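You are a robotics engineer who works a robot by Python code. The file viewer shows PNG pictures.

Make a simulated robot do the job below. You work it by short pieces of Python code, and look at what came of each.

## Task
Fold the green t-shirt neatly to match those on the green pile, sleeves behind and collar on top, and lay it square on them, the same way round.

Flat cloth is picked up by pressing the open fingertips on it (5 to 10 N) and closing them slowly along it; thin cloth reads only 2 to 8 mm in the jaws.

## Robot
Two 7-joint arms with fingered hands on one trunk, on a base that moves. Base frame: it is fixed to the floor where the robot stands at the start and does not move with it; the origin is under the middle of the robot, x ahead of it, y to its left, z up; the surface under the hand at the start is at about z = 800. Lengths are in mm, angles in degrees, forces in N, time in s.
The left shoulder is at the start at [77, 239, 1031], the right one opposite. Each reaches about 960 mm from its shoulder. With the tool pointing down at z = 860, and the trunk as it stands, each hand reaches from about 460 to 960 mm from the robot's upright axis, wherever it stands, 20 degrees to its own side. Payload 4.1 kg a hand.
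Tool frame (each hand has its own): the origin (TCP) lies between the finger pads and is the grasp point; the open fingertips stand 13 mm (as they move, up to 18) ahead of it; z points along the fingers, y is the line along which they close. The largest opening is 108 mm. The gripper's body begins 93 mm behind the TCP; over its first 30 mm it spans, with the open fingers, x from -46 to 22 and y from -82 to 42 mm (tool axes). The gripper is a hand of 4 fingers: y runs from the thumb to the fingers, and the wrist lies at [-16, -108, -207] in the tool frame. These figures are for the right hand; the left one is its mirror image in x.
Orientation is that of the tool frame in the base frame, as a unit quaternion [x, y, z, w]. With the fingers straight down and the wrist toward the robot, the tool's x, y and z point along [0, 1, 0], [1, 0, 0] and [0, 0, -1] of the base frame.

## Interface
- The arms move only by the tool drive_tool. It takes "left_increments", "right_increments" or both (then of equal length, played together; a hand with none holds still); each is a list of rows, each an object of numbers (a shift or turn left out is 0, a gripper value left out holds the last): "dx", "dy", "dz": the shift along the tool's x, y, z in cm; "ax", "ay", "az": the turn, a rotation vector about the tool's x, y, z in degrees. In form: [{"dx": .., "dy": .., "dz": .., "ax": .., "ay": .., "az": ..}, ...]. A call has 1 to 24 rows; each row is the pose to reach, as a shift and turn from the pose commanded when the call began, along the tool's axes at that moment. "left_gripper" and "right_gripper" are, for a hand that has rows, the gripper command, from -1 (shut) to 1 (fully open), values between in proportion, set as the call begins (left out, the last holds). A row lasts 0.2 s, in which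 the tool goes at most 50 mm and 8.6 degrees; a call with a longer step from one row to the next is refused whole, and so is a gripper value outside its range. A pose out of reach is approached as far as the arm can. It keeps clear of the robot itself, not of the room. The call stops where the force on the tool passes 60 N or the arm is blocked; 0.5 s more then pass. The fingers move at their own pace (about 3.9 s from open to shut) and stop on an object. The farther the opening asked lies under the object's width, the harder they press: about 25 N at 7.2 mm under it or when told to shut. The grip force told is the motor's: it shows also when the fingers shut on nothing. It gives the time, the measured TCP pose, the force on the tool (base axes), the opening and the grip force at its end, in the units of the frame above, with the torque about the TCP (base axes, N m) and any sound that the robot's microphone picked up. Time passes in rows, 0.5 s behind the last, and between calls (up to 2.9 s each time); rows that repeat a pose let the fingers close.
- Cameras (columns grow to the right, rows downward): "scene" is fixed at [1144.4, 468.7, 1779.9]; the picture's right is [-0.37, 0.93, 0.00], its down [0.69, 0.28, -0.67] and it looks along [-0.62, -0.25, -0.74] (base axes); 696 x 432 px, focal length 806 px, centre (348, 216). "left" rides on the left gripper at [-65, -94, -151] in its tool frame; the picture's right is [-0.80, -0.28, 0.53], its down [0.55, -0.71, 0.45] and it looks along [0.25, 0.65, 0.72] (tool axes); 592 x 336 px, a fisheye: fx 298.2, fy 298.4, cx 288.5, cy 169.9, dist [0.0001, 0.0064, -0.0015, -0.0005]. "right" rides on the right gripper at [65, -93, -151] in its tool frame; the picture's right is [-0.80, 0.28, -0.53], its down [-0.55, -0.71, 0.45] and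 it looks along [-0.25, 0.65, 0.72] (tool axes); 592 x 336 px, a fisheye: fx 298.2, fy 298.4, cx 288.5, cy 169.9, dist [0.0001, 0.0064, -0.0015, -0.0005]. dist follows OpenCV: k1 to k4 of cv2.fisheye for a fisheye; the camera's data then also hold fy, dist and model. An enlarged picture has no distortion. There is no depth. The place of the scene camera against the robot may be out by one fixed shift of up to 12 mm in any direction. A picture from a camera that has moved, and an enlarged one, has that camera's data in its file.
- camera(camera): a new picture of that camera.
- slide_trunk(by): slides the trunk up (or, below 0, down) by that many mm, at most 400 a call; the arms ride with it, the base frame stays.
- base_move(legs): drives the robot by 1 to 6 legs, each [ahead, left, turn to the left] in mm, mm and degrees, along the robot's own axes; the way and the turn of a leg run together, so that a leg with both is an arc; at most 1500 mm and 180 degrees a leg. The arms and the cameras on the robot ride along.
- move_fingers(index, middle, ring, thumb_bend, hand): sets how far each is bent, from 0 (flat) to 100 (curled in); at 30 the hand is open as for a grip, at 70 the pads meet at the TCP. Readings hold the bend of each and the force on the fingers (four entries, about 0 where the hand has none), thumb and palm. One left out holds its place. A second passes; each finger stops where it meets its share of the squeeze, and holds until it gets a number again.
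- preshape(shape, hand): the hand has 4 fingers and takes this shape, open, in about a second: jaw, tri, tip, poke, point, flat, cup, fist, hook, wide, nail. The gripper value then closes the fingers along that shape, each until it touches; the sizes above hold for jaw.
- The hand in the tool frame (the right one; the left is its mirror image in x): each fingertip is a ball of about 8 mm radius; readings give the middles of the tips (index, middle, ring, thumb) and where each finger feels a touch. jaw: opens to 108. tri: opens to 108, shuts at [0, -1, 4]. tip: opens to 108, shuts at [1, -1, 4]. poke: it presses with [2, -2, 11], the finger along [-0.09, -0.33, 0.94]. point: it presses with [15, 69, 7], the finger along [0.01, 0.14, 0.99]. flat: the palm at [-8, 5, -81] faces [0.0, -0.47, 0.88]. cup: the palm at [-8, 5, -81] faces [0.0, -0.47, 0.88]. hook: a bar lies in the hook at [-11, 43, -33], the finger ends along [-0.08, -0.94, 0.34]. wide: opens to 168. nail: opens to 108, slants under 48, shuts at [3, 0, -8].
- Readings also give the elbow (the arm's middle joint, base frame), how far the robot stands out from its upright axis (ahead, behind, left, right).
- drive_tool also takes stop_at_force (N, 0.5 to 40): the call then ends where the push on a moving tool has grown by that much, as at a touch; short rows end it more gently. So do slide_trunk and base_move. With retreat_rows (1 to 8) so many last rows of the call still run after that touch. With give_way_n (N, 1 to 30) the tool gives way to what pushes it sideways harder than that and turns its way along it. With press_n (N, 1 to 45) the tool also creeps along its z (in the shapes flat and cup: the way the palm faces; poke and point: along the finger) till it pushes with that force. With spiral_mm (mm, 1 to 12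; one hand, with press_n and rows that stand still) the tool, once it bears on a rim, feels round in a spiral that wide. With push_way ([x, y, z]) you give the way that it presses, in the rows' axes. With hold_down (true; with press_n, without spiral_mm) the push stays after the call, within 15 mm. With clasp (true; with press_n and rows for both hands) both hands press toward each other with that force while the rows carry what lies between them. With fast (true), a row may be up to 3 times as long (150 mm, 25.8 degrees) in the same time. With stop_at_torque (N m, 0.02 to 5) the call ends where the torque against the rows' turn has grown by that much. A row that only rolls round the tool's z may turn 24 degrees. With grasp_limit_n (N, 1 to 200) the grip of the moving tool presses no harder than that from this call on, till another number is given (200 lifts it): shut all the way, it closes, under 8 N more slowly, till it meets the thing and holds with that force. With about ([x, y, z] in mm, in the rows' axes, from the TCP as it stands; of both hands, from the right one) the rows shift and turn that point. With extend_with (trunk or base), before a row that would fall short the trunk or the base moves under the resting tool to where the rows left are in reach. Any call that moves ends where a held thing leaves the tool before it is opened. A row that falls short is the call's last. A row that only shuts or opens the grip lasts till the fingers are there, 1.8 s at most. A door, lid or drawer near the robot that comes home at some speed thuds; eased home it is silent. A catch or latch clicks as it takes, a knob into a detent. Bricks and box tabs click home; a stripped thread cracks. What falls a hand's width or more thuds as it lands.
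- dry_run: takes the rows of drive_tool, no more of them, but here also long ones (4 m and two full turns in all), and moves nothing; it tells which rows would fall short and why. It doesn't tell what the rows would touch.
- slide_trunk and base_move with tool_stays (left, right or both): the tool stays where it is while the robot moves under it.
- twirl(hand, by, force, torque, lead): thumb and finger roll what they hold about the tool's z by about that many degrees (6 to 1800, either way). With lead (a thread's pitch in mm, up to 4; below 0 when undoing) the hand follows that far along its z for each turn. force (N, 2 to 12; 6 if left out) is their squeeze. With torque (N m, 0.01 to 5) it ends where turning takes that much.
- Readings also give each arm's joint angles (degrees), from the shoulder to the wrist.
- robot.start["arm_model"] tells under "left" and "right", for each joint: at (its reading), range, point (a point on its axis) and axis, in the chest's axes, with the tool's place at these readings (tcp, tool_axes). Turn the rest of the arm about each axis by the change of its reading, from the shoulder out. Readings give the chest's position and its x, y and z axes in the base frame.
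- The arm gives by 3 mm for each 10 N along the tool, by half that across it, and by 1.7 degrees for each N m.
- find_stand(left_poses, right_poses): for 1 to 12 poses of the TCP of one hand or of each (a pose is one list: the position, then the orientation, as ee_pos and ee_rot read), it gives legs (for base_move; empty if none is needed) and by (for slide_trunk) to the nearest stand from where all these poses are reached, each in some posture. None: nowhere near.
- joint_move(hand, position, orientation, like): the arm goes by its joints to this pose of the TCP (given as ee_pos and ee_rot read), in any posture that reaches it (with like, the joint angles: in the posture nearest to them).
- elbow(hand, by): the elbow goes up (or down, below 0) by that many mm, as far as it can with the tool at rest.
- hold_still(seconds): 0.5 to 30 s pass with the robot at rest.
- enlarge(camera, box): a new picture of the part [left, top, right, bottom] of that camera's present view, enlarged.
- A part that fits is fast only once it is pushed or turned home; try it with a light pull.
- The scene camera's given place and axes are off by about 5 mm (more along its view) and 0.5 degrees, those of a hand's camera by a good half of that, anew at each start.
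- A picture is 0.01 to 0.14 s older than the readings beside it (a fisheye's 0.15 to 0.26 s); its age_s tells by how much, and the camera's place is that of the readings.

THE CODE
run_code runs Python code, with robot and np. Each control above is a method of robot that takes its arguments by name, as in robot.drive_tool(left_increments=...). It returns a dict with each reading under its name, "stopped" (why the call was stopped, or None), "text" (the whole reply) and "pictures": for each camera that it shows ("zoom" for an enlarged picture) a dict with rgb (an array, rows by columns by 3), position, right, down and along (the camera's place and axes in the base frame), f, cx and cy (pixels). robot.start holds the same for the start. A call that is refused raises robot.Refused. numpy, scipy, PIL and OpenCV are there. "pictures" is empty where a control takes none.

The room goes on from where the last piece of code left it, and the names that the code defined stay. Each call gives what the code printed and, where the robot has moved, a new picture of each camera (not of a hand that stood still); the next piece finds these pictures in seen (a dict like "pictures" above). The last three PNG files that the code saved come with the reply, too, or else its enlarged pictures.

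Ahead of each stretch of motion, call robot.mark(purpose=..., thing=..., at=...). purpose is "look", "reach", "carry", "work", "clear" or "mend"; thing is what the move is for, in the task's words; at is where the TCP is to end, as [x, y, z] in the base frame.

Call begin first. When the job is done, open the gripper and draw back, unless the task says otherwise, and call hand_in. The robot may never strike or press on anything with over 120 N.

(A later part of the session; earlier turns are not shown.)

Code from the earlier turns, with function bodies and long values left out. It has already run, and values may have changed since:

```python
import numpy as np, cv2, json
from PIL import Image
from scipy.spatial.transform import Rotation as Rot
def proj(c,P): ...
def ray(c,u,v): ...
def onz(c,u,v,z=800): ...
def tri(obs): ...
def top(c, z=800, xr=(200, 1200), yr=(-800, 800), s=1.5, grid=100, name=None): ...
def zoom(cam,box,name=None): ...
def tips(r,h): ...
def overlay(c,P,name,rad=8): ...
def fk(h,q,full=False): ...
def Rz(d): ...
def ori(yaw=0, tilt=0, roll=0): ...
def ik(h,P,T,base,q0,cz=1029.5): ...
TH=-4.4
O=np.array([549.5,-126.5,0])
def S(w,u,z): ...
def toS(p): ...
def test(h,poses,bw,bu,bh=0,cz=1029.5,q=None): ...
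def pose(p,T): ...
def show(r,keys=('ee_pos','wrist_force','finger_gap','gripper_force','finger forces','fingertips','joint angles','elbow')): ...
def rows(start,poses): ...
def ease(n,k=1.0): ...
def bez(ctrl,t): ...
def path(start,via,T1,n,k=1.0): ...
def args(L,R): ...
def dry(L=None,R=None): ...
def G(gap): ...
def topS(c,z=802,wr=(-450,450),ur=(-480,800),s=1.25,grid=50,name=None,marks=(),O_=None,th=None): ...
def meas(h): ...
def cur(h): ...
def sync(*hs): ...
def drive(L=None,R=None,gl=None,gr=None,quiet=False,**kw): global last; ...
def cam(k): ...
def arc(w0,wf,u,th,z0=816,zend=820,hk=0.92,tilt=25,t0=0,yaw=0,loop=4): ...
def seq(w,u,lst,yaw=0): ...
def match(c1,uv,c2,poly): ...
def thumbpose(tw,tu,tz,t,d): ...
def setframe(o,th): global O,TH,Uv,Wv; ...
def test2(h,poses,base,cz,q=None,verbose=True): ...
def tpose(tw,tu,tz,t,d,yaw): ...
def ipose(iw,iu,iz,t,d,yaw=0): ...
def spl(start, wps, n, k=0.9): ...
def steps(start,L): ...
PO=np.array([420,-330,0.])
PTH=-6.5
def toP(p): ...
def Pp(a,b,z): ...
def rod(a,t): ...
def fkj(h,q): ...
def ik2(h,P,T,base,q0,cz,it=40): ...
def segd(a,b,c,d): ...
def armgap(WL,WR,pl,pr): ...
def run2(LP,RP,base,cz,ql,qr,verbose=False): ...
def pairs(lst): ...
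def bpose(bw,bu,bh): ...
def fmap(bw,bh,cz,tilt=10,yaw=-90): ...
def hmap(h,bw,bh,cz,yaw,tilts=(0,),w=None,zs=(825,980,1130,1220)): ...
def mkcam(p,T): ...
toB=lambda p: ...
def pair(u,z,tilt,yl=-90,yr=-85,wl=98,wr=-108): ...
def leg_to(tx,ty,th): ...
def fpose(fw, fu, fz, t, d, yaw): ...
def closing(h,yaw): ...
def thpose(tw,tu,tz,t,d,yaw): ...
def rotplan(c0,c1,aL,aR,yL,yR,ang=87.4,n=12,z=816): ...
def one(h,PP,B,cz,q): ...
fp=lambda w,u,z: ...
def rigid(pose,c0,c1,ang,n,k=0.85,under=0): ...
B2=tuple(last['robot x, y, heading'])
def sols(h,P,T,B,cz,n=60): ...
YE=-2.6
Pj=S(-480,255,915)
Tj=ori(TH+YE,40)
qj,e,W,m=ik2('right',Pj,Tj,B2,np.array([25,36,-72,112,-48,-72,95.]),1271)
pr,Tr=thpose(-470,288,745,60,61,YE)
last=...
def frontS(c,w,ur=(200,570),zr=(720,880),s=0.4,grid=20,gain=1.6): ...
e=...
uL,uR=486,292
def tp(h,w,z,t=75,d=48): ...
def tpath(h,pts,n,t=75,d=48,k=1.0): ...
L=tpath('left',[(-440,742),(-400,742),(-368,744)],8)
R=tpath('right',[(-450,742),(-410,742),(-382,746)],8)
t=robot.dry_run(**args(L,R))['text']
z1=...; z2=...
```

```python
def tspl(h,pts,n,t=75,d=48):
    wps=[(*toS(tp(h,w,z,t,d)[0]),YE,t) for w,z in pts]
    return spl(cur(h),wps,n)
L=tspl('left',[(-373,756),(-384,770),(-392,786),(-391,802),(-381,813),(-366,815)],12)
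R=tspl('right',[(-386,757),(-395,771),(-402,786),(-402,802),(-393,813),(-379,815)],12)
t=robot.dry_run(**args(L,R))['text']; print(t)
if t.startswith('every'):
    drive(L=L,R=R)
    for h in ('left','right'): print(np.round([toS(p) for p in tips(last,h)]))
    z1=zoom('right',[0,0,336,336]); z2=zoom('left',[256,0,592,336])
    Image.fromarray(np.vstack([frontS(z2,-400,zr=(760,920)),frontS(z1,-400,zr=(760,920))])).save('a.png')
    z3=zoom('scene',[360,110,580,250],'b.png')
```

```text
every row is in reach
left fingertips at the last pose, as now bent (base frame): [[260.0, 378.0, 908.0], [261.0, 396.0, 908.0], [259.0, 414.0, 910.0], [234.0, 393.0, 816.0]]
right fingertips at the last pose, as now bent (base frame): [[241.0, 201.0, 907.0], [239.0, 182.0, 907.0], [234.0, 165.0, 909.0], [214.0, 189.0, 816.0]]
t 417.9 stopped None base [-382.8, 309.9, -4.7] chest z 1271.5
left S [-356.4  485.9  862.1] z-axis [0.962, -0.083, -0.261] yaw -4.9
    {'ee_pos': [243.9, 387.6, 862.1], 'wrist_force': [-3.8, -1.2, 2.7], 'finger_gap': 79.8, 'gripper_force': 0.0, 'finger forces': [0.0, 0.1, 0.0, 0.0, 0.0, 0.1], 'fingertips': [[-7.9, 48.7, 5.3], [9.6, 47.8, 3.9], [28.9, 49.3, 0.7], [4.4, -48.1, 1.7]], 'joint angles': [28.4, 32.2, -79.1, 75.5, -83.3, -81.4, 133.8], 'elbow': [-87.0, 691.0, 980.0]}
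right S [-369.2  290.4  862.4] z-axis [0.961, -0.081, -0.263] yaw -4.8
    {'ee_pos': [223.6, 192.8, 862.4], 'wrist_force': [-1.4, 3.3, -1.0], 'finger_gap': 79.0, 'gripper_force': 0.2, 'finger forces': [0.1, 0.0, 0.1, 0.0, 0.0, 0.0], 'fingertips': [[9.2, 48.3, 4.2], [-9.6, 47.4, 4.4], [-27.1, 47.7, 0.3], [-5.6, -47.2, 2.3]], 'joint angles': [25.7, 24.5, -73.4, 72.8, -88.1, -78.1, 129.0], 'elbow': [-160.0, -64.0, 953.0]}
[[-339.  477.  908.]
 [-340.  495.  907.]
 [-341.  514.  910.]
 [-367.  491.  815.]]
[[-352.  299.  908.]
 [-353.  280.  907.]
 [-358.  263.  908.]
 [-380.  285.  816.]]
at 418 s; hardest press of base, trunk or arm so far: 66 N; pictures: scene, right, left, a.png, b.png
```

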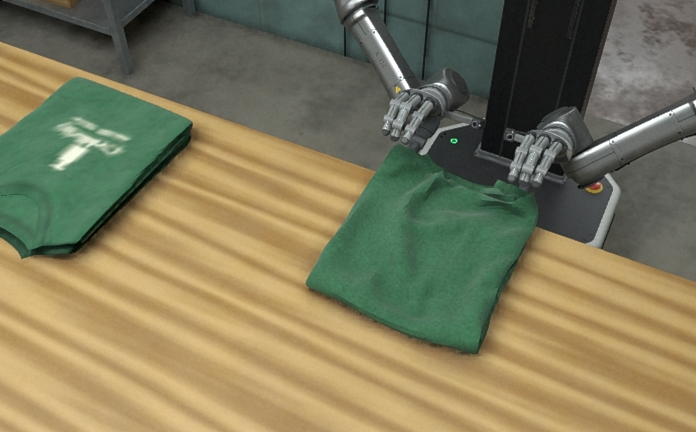

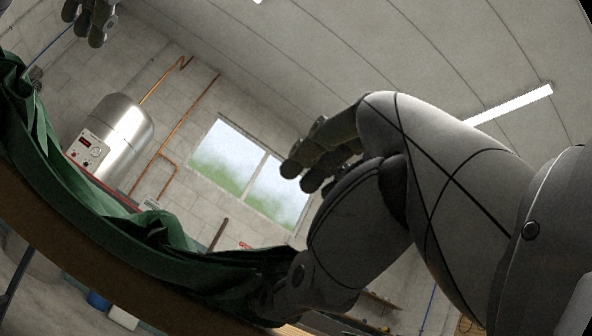

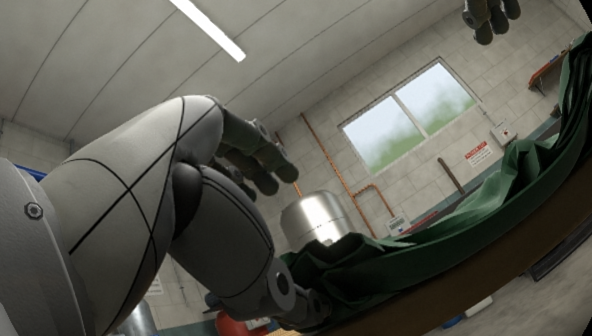

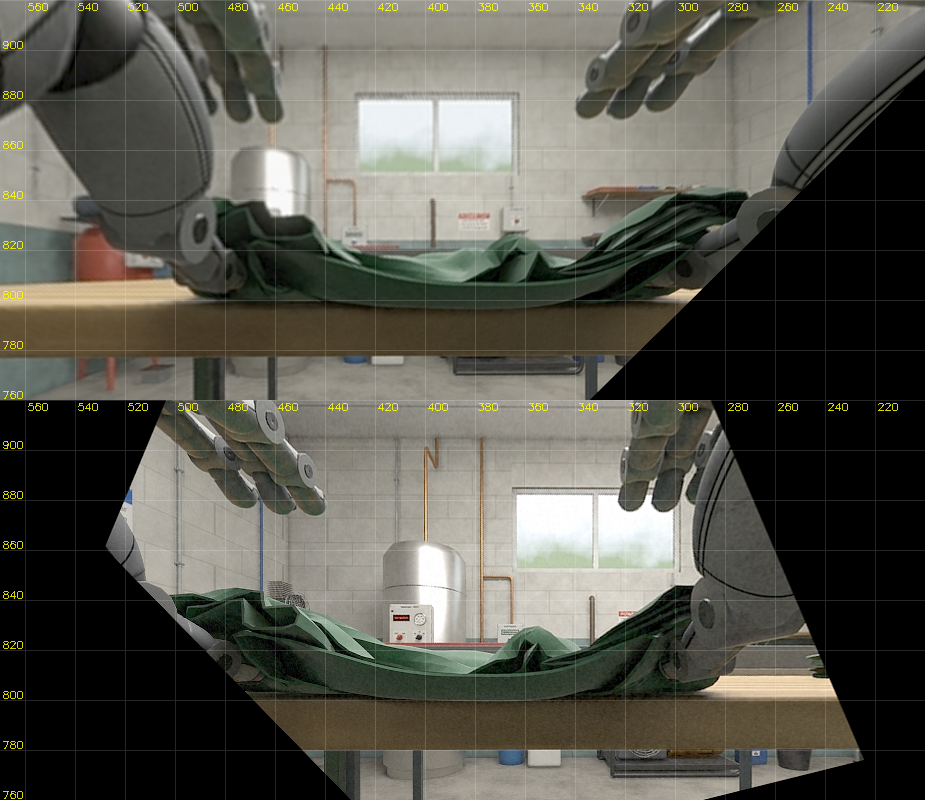

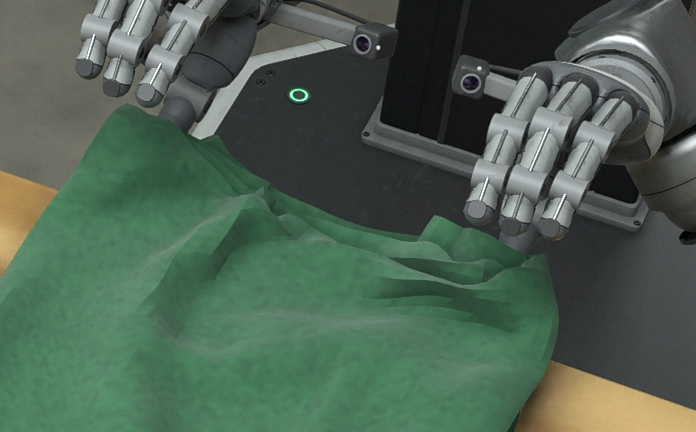

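```python
def gam(z,g=2.0): return (255*(z['rgb']/255.)**(1/g)).astype(np.uint8)
za=zoom('left',[270,216,390,336]); zb=zoom('right',[195,216,315,336]); zc=zoom('right',[0,30,120,170]); zd=zoom('left',[480,10,592,150])
Image.fromarray(np.hstack([gam(za),gam(zb)])).save('a.png'); Image.fromarray(np.hstack([gam(zc),gam(zd)])).save('b.png')
z3=zoom('scene',[480,160,550,220],'c.png')
```

```text
at 418 s; hardest press of base, trunk or arm so far: 66 N; pictures: a.png, b.png, c.png
```

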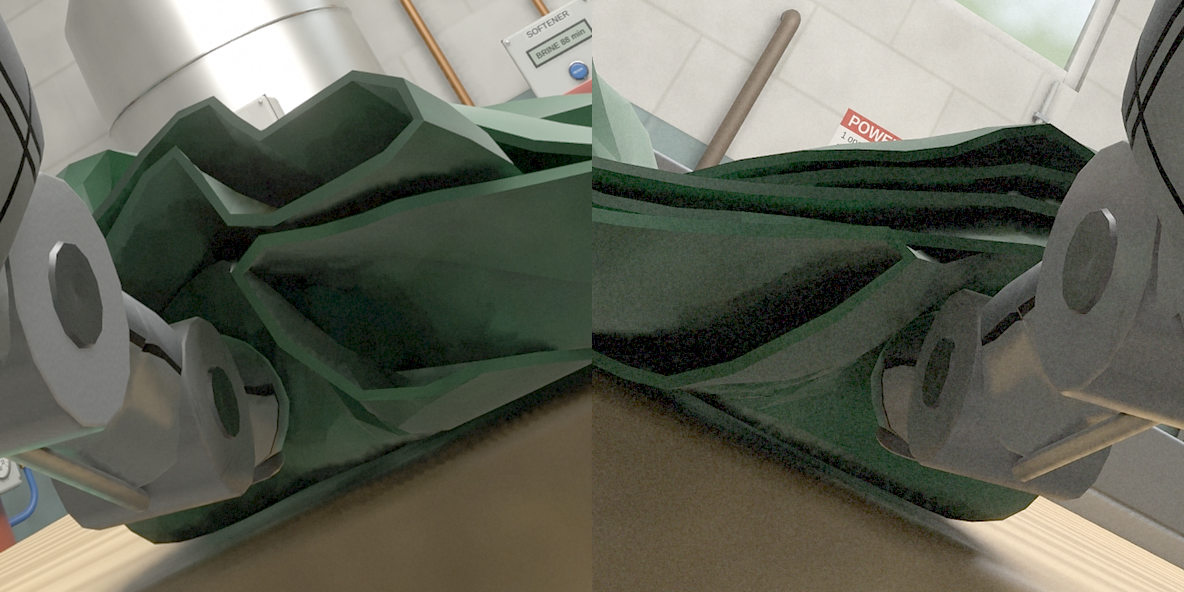

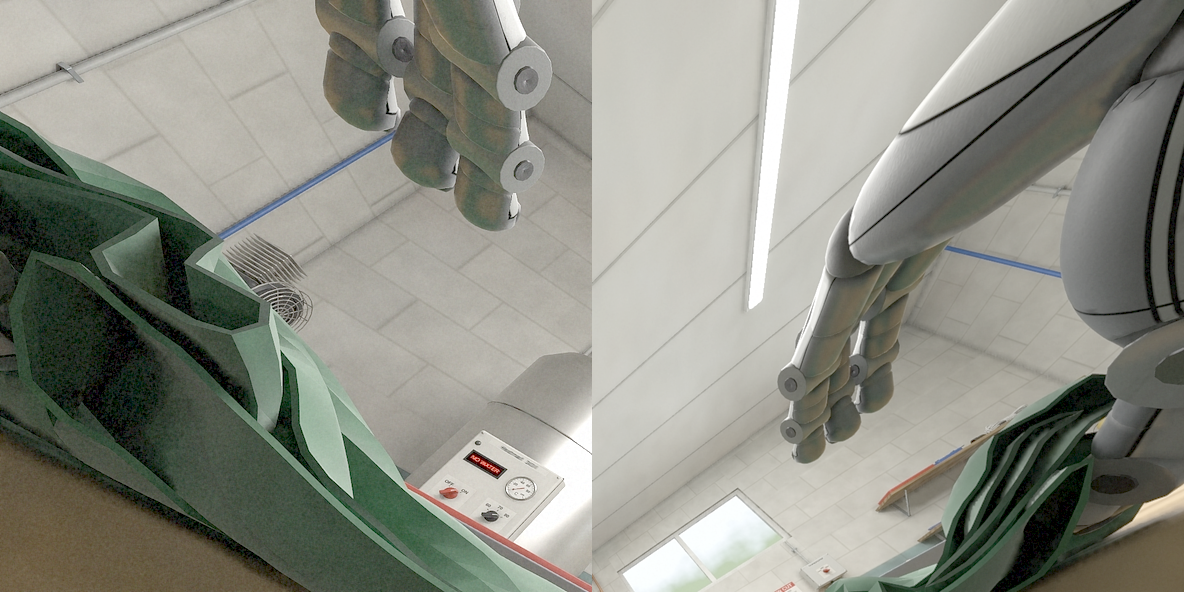

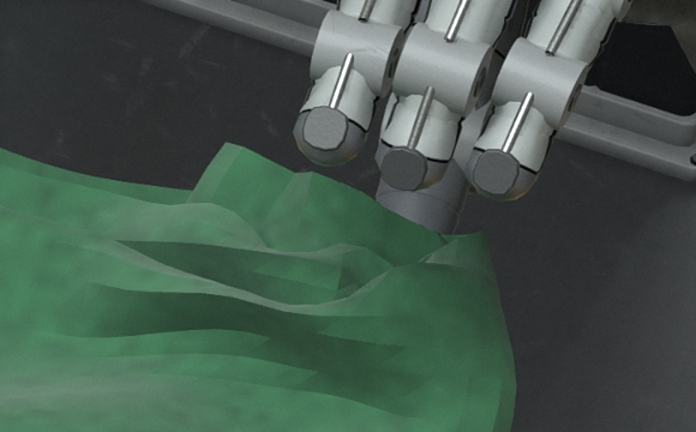

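```python
z3=zoom('scene',[480,150,560,230]); z4=zoom('scene',[370,115,450,195])
def mk(z,h):
    im=z['rgb'].copy(); tp_=tips(last,h)
    for q in tp_: cv2.circle(im,tuple(int(x) for x in proj(z,q)),4,(255,0,0),1)
    for dz in (10,20,30): cv2.circle(im,tuple(int(x) for x in proj(z,tp_[3]+[0.27*dz,0,dz])),3,(255,255,0),1)
    return im
Image.fromarray(mk(z3,'left')).save('a.png'); Image.fromarray(mk(z4,'right')).save('b.png')
```

```text
at 418 s; hardest press of base, trunk or arm so far: 66 N; pictures: a.png, b.png
```

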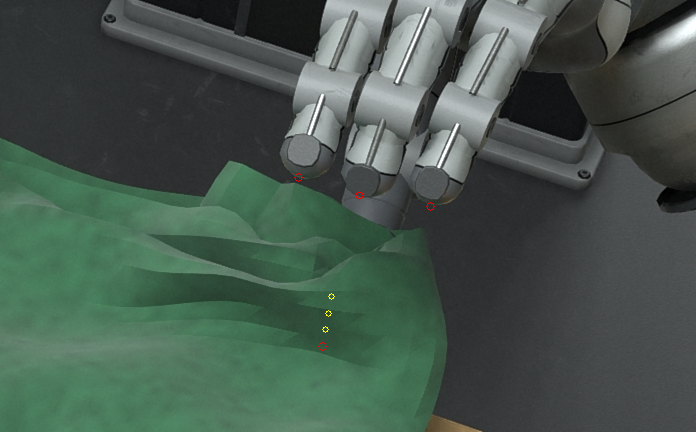

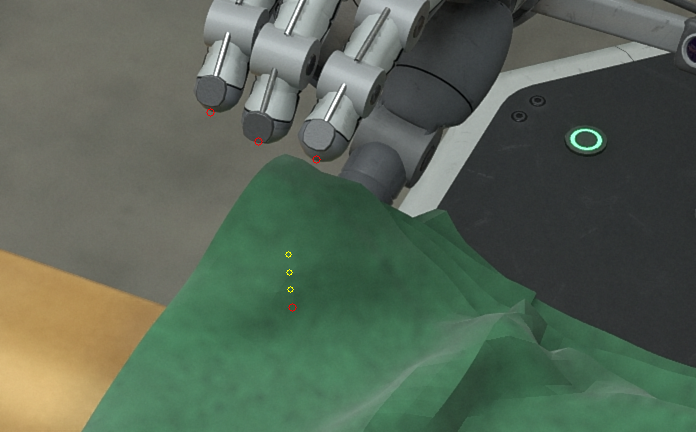

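```python
n=15; L=[];R=[]
for i in range(1,n+1):
    e=min(1,i*0.2/2.9); d=48-40*e; tt=75-19*e
    L.append(thpose(-366+7*e,uL,816+2*e,tt,d,YE)); R.append(thpose(-379+3*e,uR,816+2*e,tt,d,YE))
L+=[L[-1]]*2; R+=[R[-1]]*2
t=robot.dry_run(**args(L,R))['text']; print(t.split('\n')[0])
if t.startswith('every'):
    drive(L=L,R=R,gl=-1,gr=-1)
    za=zoom('left',[250,130,450,330]); zb=zoom('right',[140,130,340,330])
    Image.fromarray(np.hstack([gam(za,1.6),gam(zb,1.6)])).save('a.png')
    z3=zoom('scene',[360,110,580,250],'b.png')
```

```text
every row is in reach
t 422.1 stopped None base [-382.8, 309.9, -4.7] chest z 1271.7
left S [-357.3  485.5  826.2] z-axis [0.827, -0.073, -0.558] yaw -4.9
    {'ee_pos': [243.0, 387.3, 826.2], 'wrist_force': [-0.4, -2.8, 4.1], 'finger_gap': 0.0, 'gripper_force': 24.6, 'finger forces': [0.0, 0.0, 0.0, 0.0, 0.0, 0.0], 'fingertips': [[-9.8, 4.8, 4.3], [9.4, 5.7, 5.1], [27.0, 2.7, 1.1], [-0.3, -13.3, 3.9]], 'joint angles': [27.2, 35.0, -78.1, 85.1, -67.3, -70.7, 123.5], 'elbow': [-94.0, 710.0, 985.0]}
right S [-374.2  291.2  826. ] z-axis [0.828, -0.069, -0.557] yaw -4.6
    {'ee_pos': [218.6, 193.8, 826.0], 'wrist_force': [0.3, 3.8, -0.6], 'finger_gap': 0.0, 'gripper_force': 25.2, 'finger forces': [0.0, 0.0, 0.0, 0.1, 0.0, 0.1], 'fingertips': [[7.6, 4.7, 5.0], [-9.9, 4.2, 4.5], [-28.4, 0.9, 0.4], [-0.3, -12.7, 4.2]], 'joint angles': [23.0, 26.3, -71.6, 82.5, -71.7, -68.0, 116.6], 'elbow': [-178.0, -77.0, 950.0]}
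at 422 s; hardest press of base, trunk or arm so far: 66 N; pictures: scene, right, left, a.png, b.png
```

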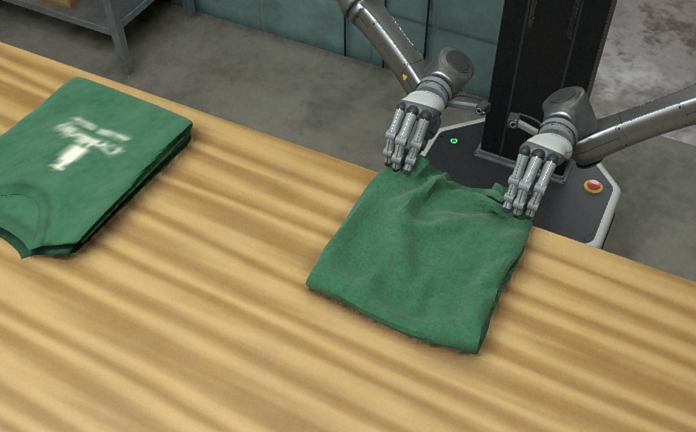

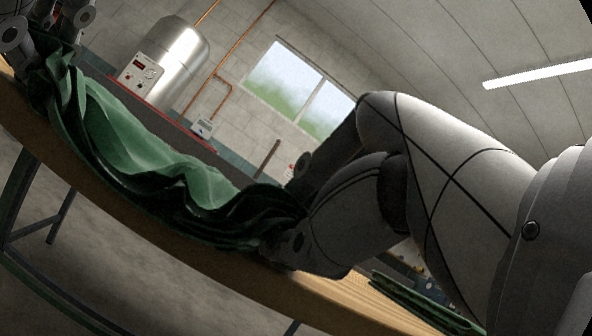

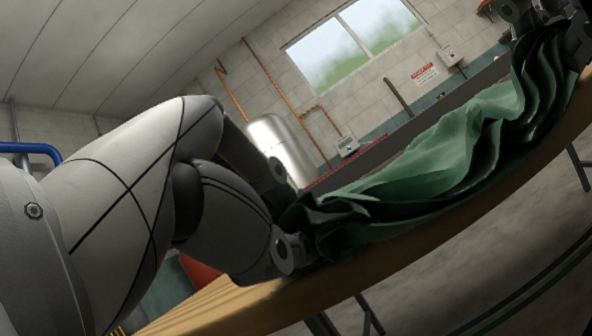

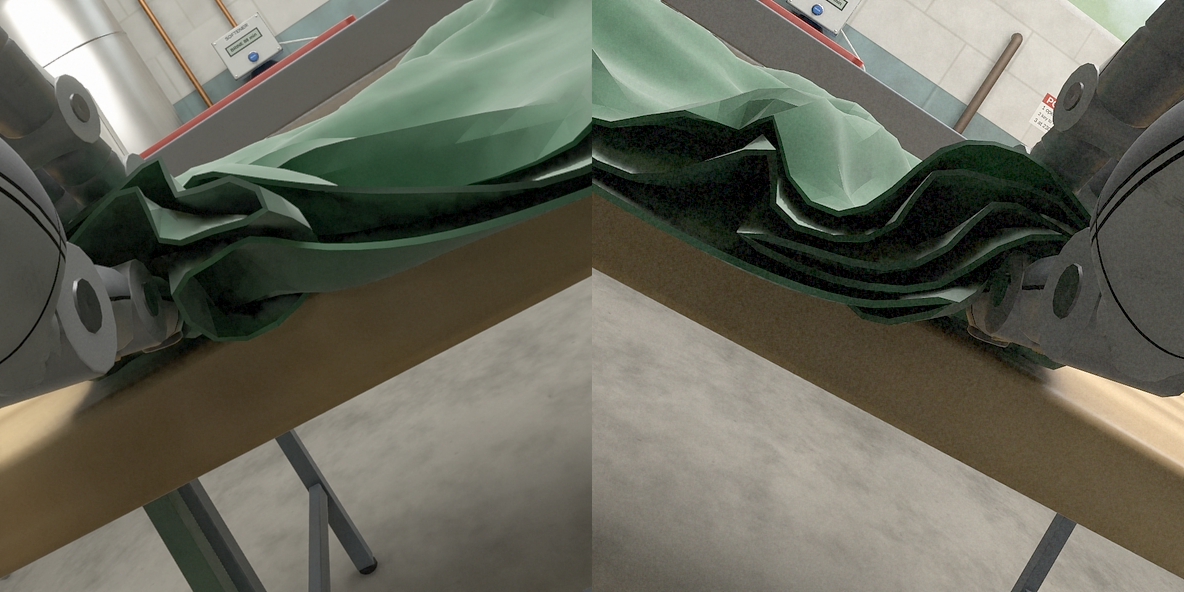

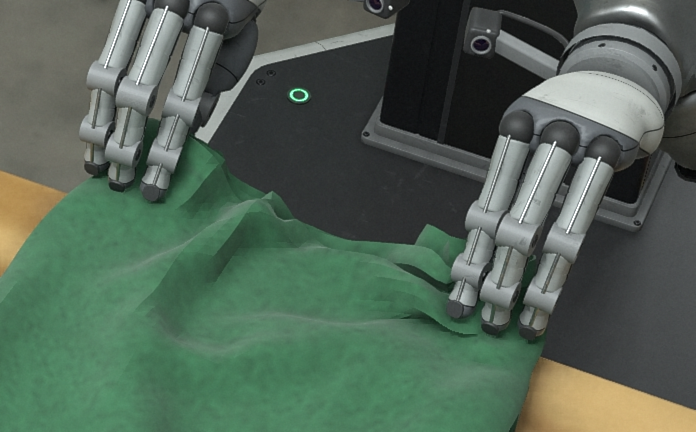

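```python
L=path(cur('left'),[S(-355,487,870),S(-315,490,930)],ori(TH+YE,42),7); R=path(cur('right'),[S(-370,288,870),S(-324,284,930)],ori(TH+YE,42),7)
t=robot.dry_run(**args(L,R))['text']; print(t.split('\n')[0])
if t.startswith('every'):
    robot.mark(purpose='carry',thing='green t-shirt',at=[float(x) for x in L[-1][0]])
    drive(L=L,R=R)
    za=zoom('left',[256,0,592,336]); zb=zoom('right',[0,0,336,336])
    Image.fromarray(np.hstack([gam(za,1.6),gam(zb,1.6)])).save('a.png')
    z3=zoom('scene',[360,70,600,260],'b.png')
```

```text
every row is in reach
t 424.4 stopped None base [-382.8, 309.9, -4.7] chest z 1270.8
left S [-314.5  490.4  930. ] z-axis [0.667, -0.059, -0.742] yaw -5.0
    {'ee_pos': [285.9, 390.5, 930.0], 'wrist_force': [-1.2, -1.9, 0.1], 'finger_gap': 0.0, 'gripper_force': 24.9, 'finger forces': [0.0, 0.0, 0.0, 0.0, 0.0, 0.0], 'fingertips': [[-9.8, 4.8, 4.3], [9.4, 5.7, 5.1], [27.0, 2.7, 1.1], [-0.3, -13.3, 3.9]], 'joint angles': [34.9, 42.0, -70.7, 106.2, -36.3, -68.4, 98.5], 'elbow': [-51.0, 738.0, 1038.0]}
right S [-323.4  284.   930. ] z-axis [0.667, -0.055, -0.743] yaw -4.5
    {'ee_pos': [269.1, 184.6, 930.0], 'wrist_force': [-0.5, 3.6, -1.3], 'finger_gap': 0.0, 'gripper_force': 24.6, 'finger forces': [0.0, 0.0, 0.1, 0.1, 0.0, 0.1], 'fingertips': [[9.0, 3.9, 5.4], [-9.9, 4.2, 4.5], [-28.4, 0.9, 0.4], [-0.3, -12.7, 4.2]], 'joint angles': [30.1, 29.5, -62.6, 102.4, -39.2, -67.9, 87.2], 'elbow': [-132.0, -95.0, 983.0]}
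at 426 s; hardest press of base, trunk or arm so far: 66 N; pictures: scene, right, left, a.png, b.png
```

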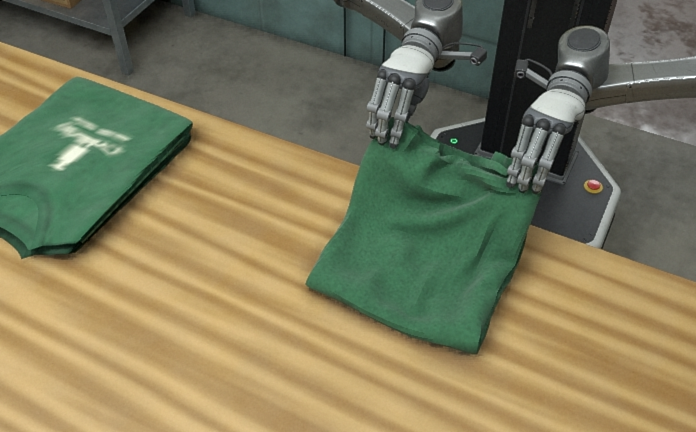

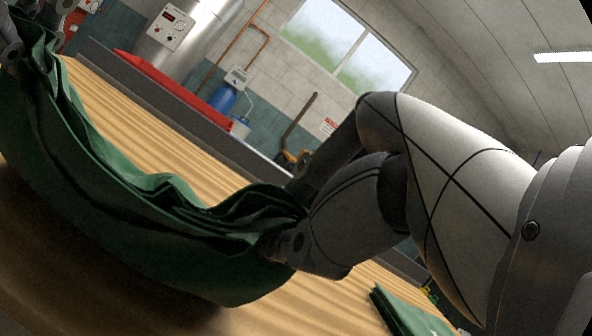

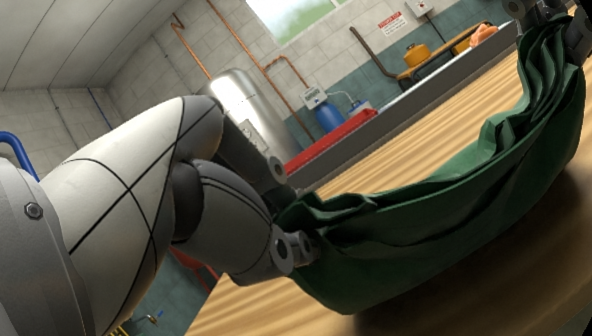

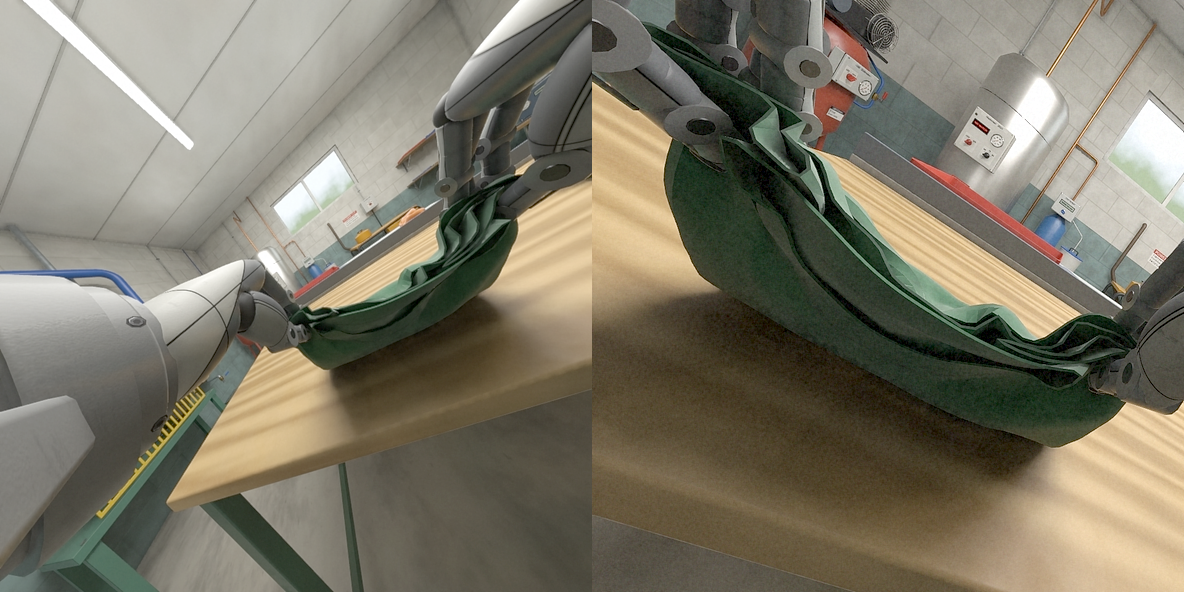

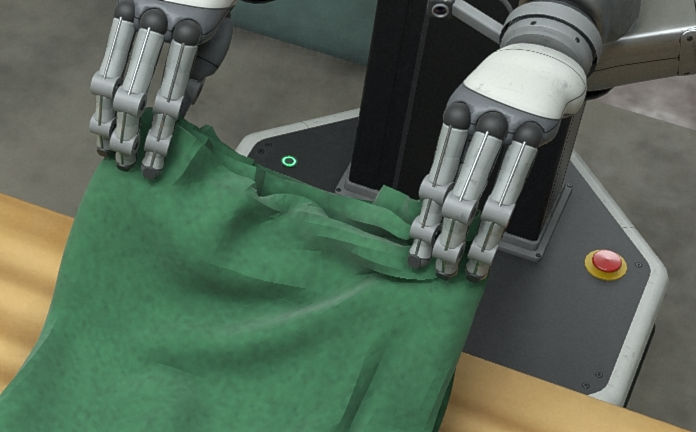

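```python
qL=np.array(last['left_joint angles']); qR=np.array(last['right_joint angles'])
def laypath(s,t0,t1,roll=0,n=9,a0=-180,a1=100,z0=1140,z1=868,hb=108):
    return [(Pp(a0+(a1-a0)*e,-4+s*hb,z0+(z1-z0)*e),ori(PTH,t0+(t1-t0)*e,-s*roll)) for e in np.linspace(0,1,n)]
for ba in (-720,-690,-660,-630):
 for cz in (1200,1271,1340):
   out=[]
   for t0,t1 in ((15,-20),(15,-30),(15,-40)):
    pb=Pp(ba,-4,0); B3=(pb[0],pb[1],PTH)
    D_=laypath(1,t0,t1)
    best=None
    for q0 in ([40,60,-60,130,10,-95,70],[60,50,-60,125,0,-100,60],[20,80,-20,125,50,-90,40],[30,20,-30,130,-20,-100,30]):
        b=one('left',[D_[0]]*2+D_,B3,cz,np.array(q0,float)); k=(b[0]>3,-b[1])
        if best is None or k<best[0]: best=(k,b)
    b=best[1]; out.append((b[:3],np.round(b[3][2]).astype(int).tolist(),np.round(b[3][-1]).astype(int).tolist()) if t1==-30 else b[:3])
   print(ba,cz,out)
```

```text
-720 1200 [(25, 1, 1146), ((44, 1, 1150), [82, 58, -64, 143, 48, -102, 100], [82, 19, -84, 38, 91, -72, 35]), (72, 1, 1157)]
-720 1271 [(23, 1, 1173), ((80, 1, 1180), [67, 52, -64, 143, 32, -106, 95], [78, 5, -85, 11, 96, -68, 20]), (312, 1, 1180)]
-720 1340 [(80, 3, 1145), ((150, 3, 1148), [45, 39, -55, 141, 12, -110, 77], [75, 20, -93, 46, 96, -59, 41]), (324, 3, 1148)]
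-690 1200 [(68, 1, 1145), ((68, 1, 1152), [81, 58, -63, 143, 50, -106, 103], [81, 14, -74, 28, 83, -75, 30]), (68, 1, 1159)]
-690 1271 [(61, 1, 1153), ((61, 1, 1164), [62, 48, -60, 143, 31, -114, 94], [79, 0, -82, 3, 93, -67, 16]), (94, 1, 1172)]
-690 1340 [(0, 1, 999), ((45, 1, 1138), [44, 37, -57, 143, 9, -114, 78], [71, 21, -90, 49, 85, -61, 45]), (280, 1, 1139)]
-660 1200 [(114, 1, 1147), ((114, 1, 1151), [85, 60, -65, 143, 53, -106, 109], [77, 25, -75, 54, 80, -76, 44]), (114, 1, 1154)]
-660 1271 [(112, 1, 1165), ((112, 1, 1175), [68, 52, -67, 143, 34, -114, 103], [72, 19, -73, 44, 74, -72, 40]), (112, 1, 1188)]
-660 1340 [(0, 1, 994), ((57, 1, 1160), [48, 42, -65, 143, 11, -114, 87], [72, 11, -88, 28, 89, -61, 32]), (66, 1, 1160)]
-630 1200 [(163, 1, 1153), ((163, 1, 1155), [91, 64, -69, 143, 57, -105, 116], [76, 31, -77, 68, 79, -76, 52]), (163, 1, 1154)]
-630 1271 [(171, 1, 1178), ((171, 1, 1183), [76, 57, -76, 143, 37, -114, 114], [71, 26, -78, 60, 75, -71, 50]), (171, 1, 1184)]
-630 1340 [(95, 1, 1163), ((95, 1, 1163), [54, 46, -74, 143, 12, -114, 98], [63, 18, -68, 47, 65, -70, 42]), (95, 1, 1163)]
at 426 s; hardest press of base, trunk or arm so far: 66 N; pictures: none, as the robot has not moved
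```

```python
L=path(cur('left'),[S(-270,492,1010),S(-290,494,1120),S(-330,494,1180)],ori(TH+YE,8),16); R=path(cur('right'),[S(-280,282,1010),S(-300,280,1120),S(-340,280,1180)],ori(TH+YE,8),16)
t=robot.dry_run(**args(L,R))['text']; print(t.split('\n')[0]); print(run2(L,R,tuple(last['robot x, y, heading']),1271,qL,qR))
if t.startswith('every'):
    robot.mark(purpose='carry',thing='green t-shirt',at=[float(x) for x in L[-1][0]])
    drive(L=L,R=R)
    z3=zoom('scene',[340,0,660,260],'b.png')
```

```text
every row is in reach
(0, 2, 206, 983, array([ 67.3,  51. , -50. , 124.8,  45.6, -97. ,  75.5]), array([  61.5,   29.6,  -38.5,  119.4,   31.3, -112.9,   64.8]))
t 434.1 stopped None base [-382.8, 309.9, -4.7] chest z 1271.2
left S [-330.2  494.3 1180.3] z-axis [0.141, -0.014, -0.99] yaw -4.7
    {'ee_pos': [270.4, 395.0, 1180.3], 'wrist_force': [0.9, -0.7, -1.1], 'finger_gap': 0.0, 'gripper_force': 24.7, 'finger forces': [0.0, 0.1, 0.0, 0.0, 0.0, 0.0], 'fingertips': [[-8.9, 3.8, 4.5], [9.8, 4.6, 5.5], [27.0, 2.7, 1.1], [-0.3, -13.3, 3.9]], 'joint angles': [67.3, 50.7, -49.3, 125.8, 45.4, -98.3, 75.9], 'elbow': [56.0, 728.0, 1236.0]}
right S [-339.1  281.  1179.6] z-axis [0.138, -0.014, -0.99] yaw -4.7
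    {'ee_pos': [253.3, 182.2, 1179.6], 'wrist_force': [1.6, 1.3, -0.4], 'finger_gap': 0.0, 'gripper_force': 24.5, 'finger forces': [0.0, 0.0, 0.0, 0.1, 0.0, 0.1], 'fingertips': [[7.9, 3.7, 4.6], [-9.7, 4.2, 5.0], [-28.4, 0.9, 0.4], [0.4, -14.0, 3.6]], 'joint angles': [62.8, 31.7, -40.1, 120.6, 33.3, -112.1, 67.1], 'elbow': [20.0, -75.0, 1162.0]}
at 435 s; hardest press of base, trunk or arm so far: 66 N; pictures: scene, right, left, b.png
```

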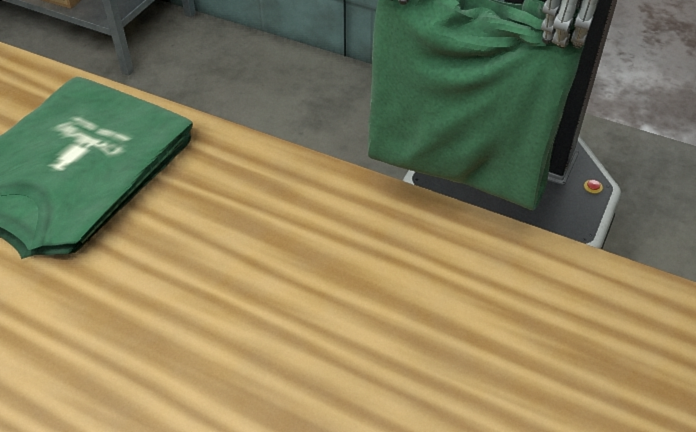

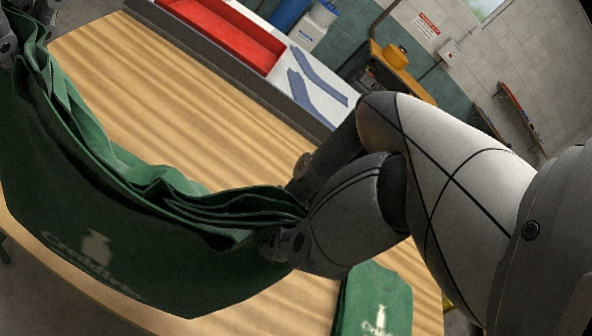

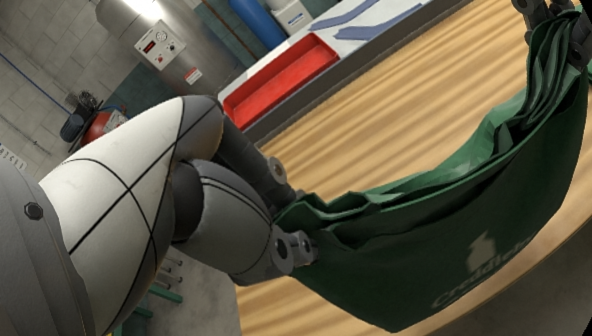

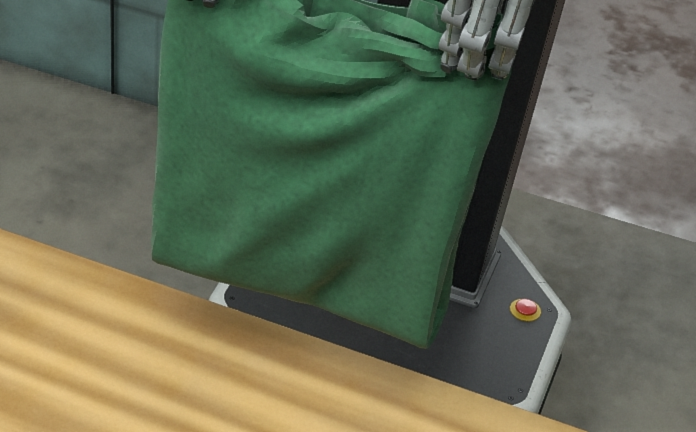

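```python
cs=cam('scene'); cl=cam('left'); cr=cam('right')
z3=zoom('scene',[350,110,570,246],'a.png'); za=zoom('left',[340,150,592,336]); zb=zoom('right',[0,160,260,336])
Image.fromarray(np.hstack([gam(za,1.5),gam(zb,1.5)])).save('b.png')
for n,obs in [('right corner',[(cs,370,155),(cr,190,318),(cl,562,205)]),('left corner',[(cs,537,209),(cr,8,232),(cl,392,333)])]:
    p,e=tri(obs); print(n,toS(p),e)
topS(cs,z=835,wr=(-260,260),ur=(-220,220),s=0.6,grid=20,name='c.png',O_=PO,th=PTH)
```

```text
right corner [-341.5  237.8  881.5] [array([-4.3, -5. ]), array([3.9, 4.2]), array([-10.3,   6. ])]
left corner [-354.5  533.4  863. ] [array([ 7.5, -1.8]), array([10. , -2.3]), array([2.2, 4.9])]
at 435 s; hardest press of base, trunk or arm so far: 66 N; pictures: a.png, b.png, c.png
```

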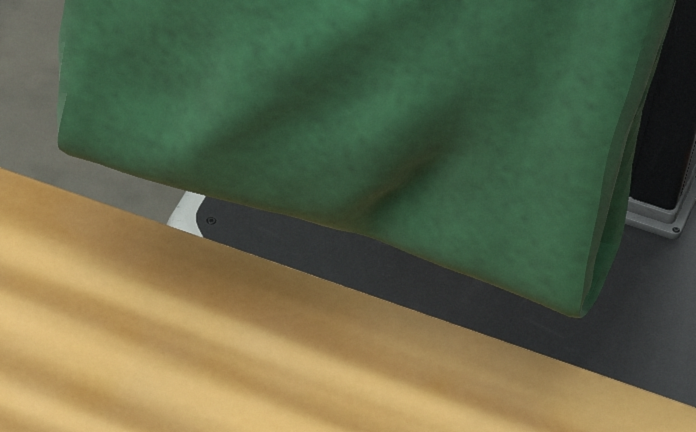

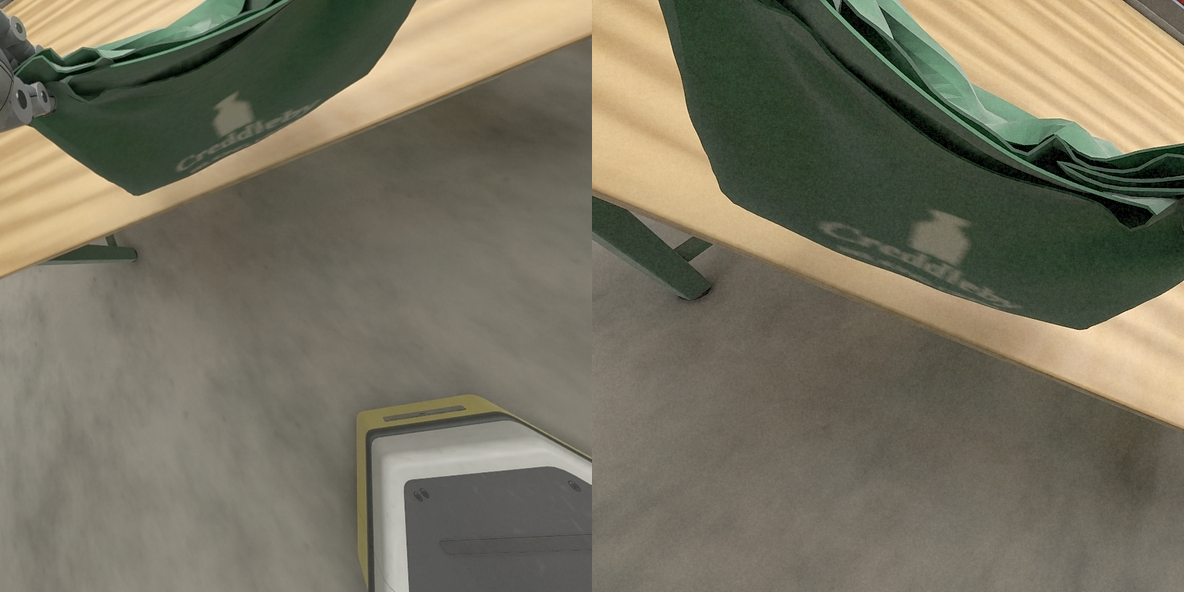

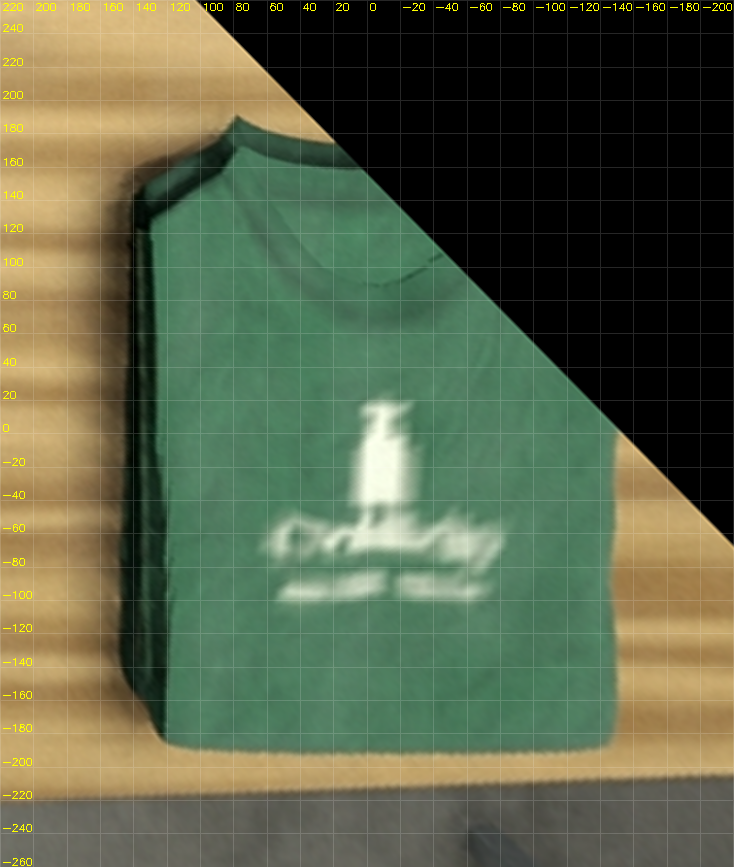

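```python
z4=zoom('scene',[520,0,620,62]); im=z4['rgb'].copy()
for q in tips(last,'left'): cv2.circle(im,tuple(int(x) for x in proj(z4,q)),4,(255,0,0),1); print(np.round(proj(z4,q)))
Image.fromarray(im).save('a.png')
def onw(c,u,v,w0):
    d=ray(c,u,v); n=Rz(TH+YE)@[1,0,0]; P0=S(w0,387,0); return c['position']+d*((P0-c['position'])@n)/(d@n)
for w0 in (-320,-335,-350):
    print(w0,[toS(onw(z3,*uv,w0)).tolist() for uv in [(60,151),(200,193),(365,234),(582,318)]])
```

```text
[183. 287.]
[281. 322.]
[384. 322.]
[255. 258.]
-320 [[-326.2246259394065, 249.92309263875637, 882.8596087742457], [-322.73084460971086, 326.8621319212964, 887.3070937775402], [-318.82210100865666, 412.9393500089826, 897.9130392739123], [-313.83443877311254, 522.7762013902986, 891.9034569048279]]
-335 [[-341.5061321474113, 243.72384455992955, 867.0407325804943], [-337.95073966303056, 322.0196668243524, 871.5666468444207], [-333.9730672470613, 409.61481528546483, 882.3596230925468], [-328.8974499849966, 521.3885867547808, 876.2440646265078]]
-350 [[-356.78763835541577, 237.52459648110278, 851.2218563867431], [-353.17063471635026, 317.17720172740854, 855.826199911301], [-349.1240334854659, 406.2902805619471, 866.8062069111816], [-343.96046119688054, 520.000972119263, 860.584672348188]]
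at 435 s; hardest press of base, trunk or arm so far: 66 N; pictures: a.png
```

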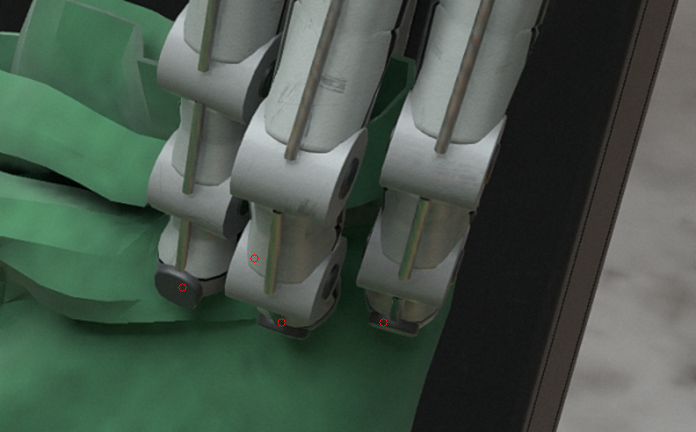

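```python
YP=-6.3
pb=Pp(-835,-8,0); leg=leg_to(pb[0],pb[1],YP); print(pb,leg)
robot.mark(purpose='carry',thing='green t-shirt',at=[float(x) for x in Pp(-191,130,1180)])
last=robot.base_move(legs=[leg]); sync(); show(last)
for h in ('left','right'): print(h,toP(last[h+'_ee_pos']))
cs=cam('scene'); cl=cam('left'); cr=cam('right')
a=topS(cl,z=833,wr=(-260,260),ur=(-220,220),s=0.8,grid=20,O_=PO,th=PTH); b=topS(cr,z=833,wr=(-260,260),ur=(-220,220),s=0.8,grid=20,O_=PO,th=PTH)
Image.fromarray(np.hstack([a,b])).save('a.png')
z3=zoom('scene',[20,0,300,174],'b.png')
```

```text
[-410.5 -243.4    0. ] [25.424146466434046, -553.4530623100874, -1.5999999999999996]
t 438.3 stopped None base [-409.5, -236.0, -6.2] chest z 1271.2
left S [-333.9  -72.6 1180.1] z-axis [0.14, -0.016, -0.99] yaw -6.3
    {'ee_pos': [244.9, -171.3, 1180.1], 'wrist_force': [0.0, -0.5, -1.0], 'finger_gap': 0.0, 'gripper_force': 24.8, 'finger forces': [0.0, 0.0, 0.1, 0.1, 0.0, 0.0], 'fingertips': [[-8.9, 3.8, 4.5], [9.8, 4.6, 5.5], [27.0, 2.7, 1.1], [-0.3, -13.3, 3.9]], 'joint angles': [67.3, 50.6, -49.3, 125.8, 45.4, -98.3, 75.9], 'elbow': [40.0, 167.0, 1236.0]}
right S [-348.3 -285.5 1179.7] z-axis [0.137, -0.019, -0.99] yaw -6.3
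    {'ee_pos': [222.4, -383.5, 1179.7], 'wrist_force': [2.2, 0.7, 0.1], 'finger_gap': 0.0, 'gripper_force': 25.1, 'finger forces': [0.0, 0.0, 0.0, 0.1, 0.1, 0.0], 'fingertips': [[7.9, 3.7, 4.6], [-9.7, 4.2, 5.0], [-28.4, 0.9, 0.4], [0.4, -14.0, 3.6]], 'joint angles': [62.8, 31.7, -40.1, 120.6, 33.3, -112.1, 67.1], 'elbow': [-17.0, -635.0, 1162.0]}
left [-191.9  137.9 1180.1]
right [-190.3  -75.5 1179.7]
at 438 s; hardest press of base, trunk or arm so far: 66 N; pictures: scene, right, left, a.png, b.png
```

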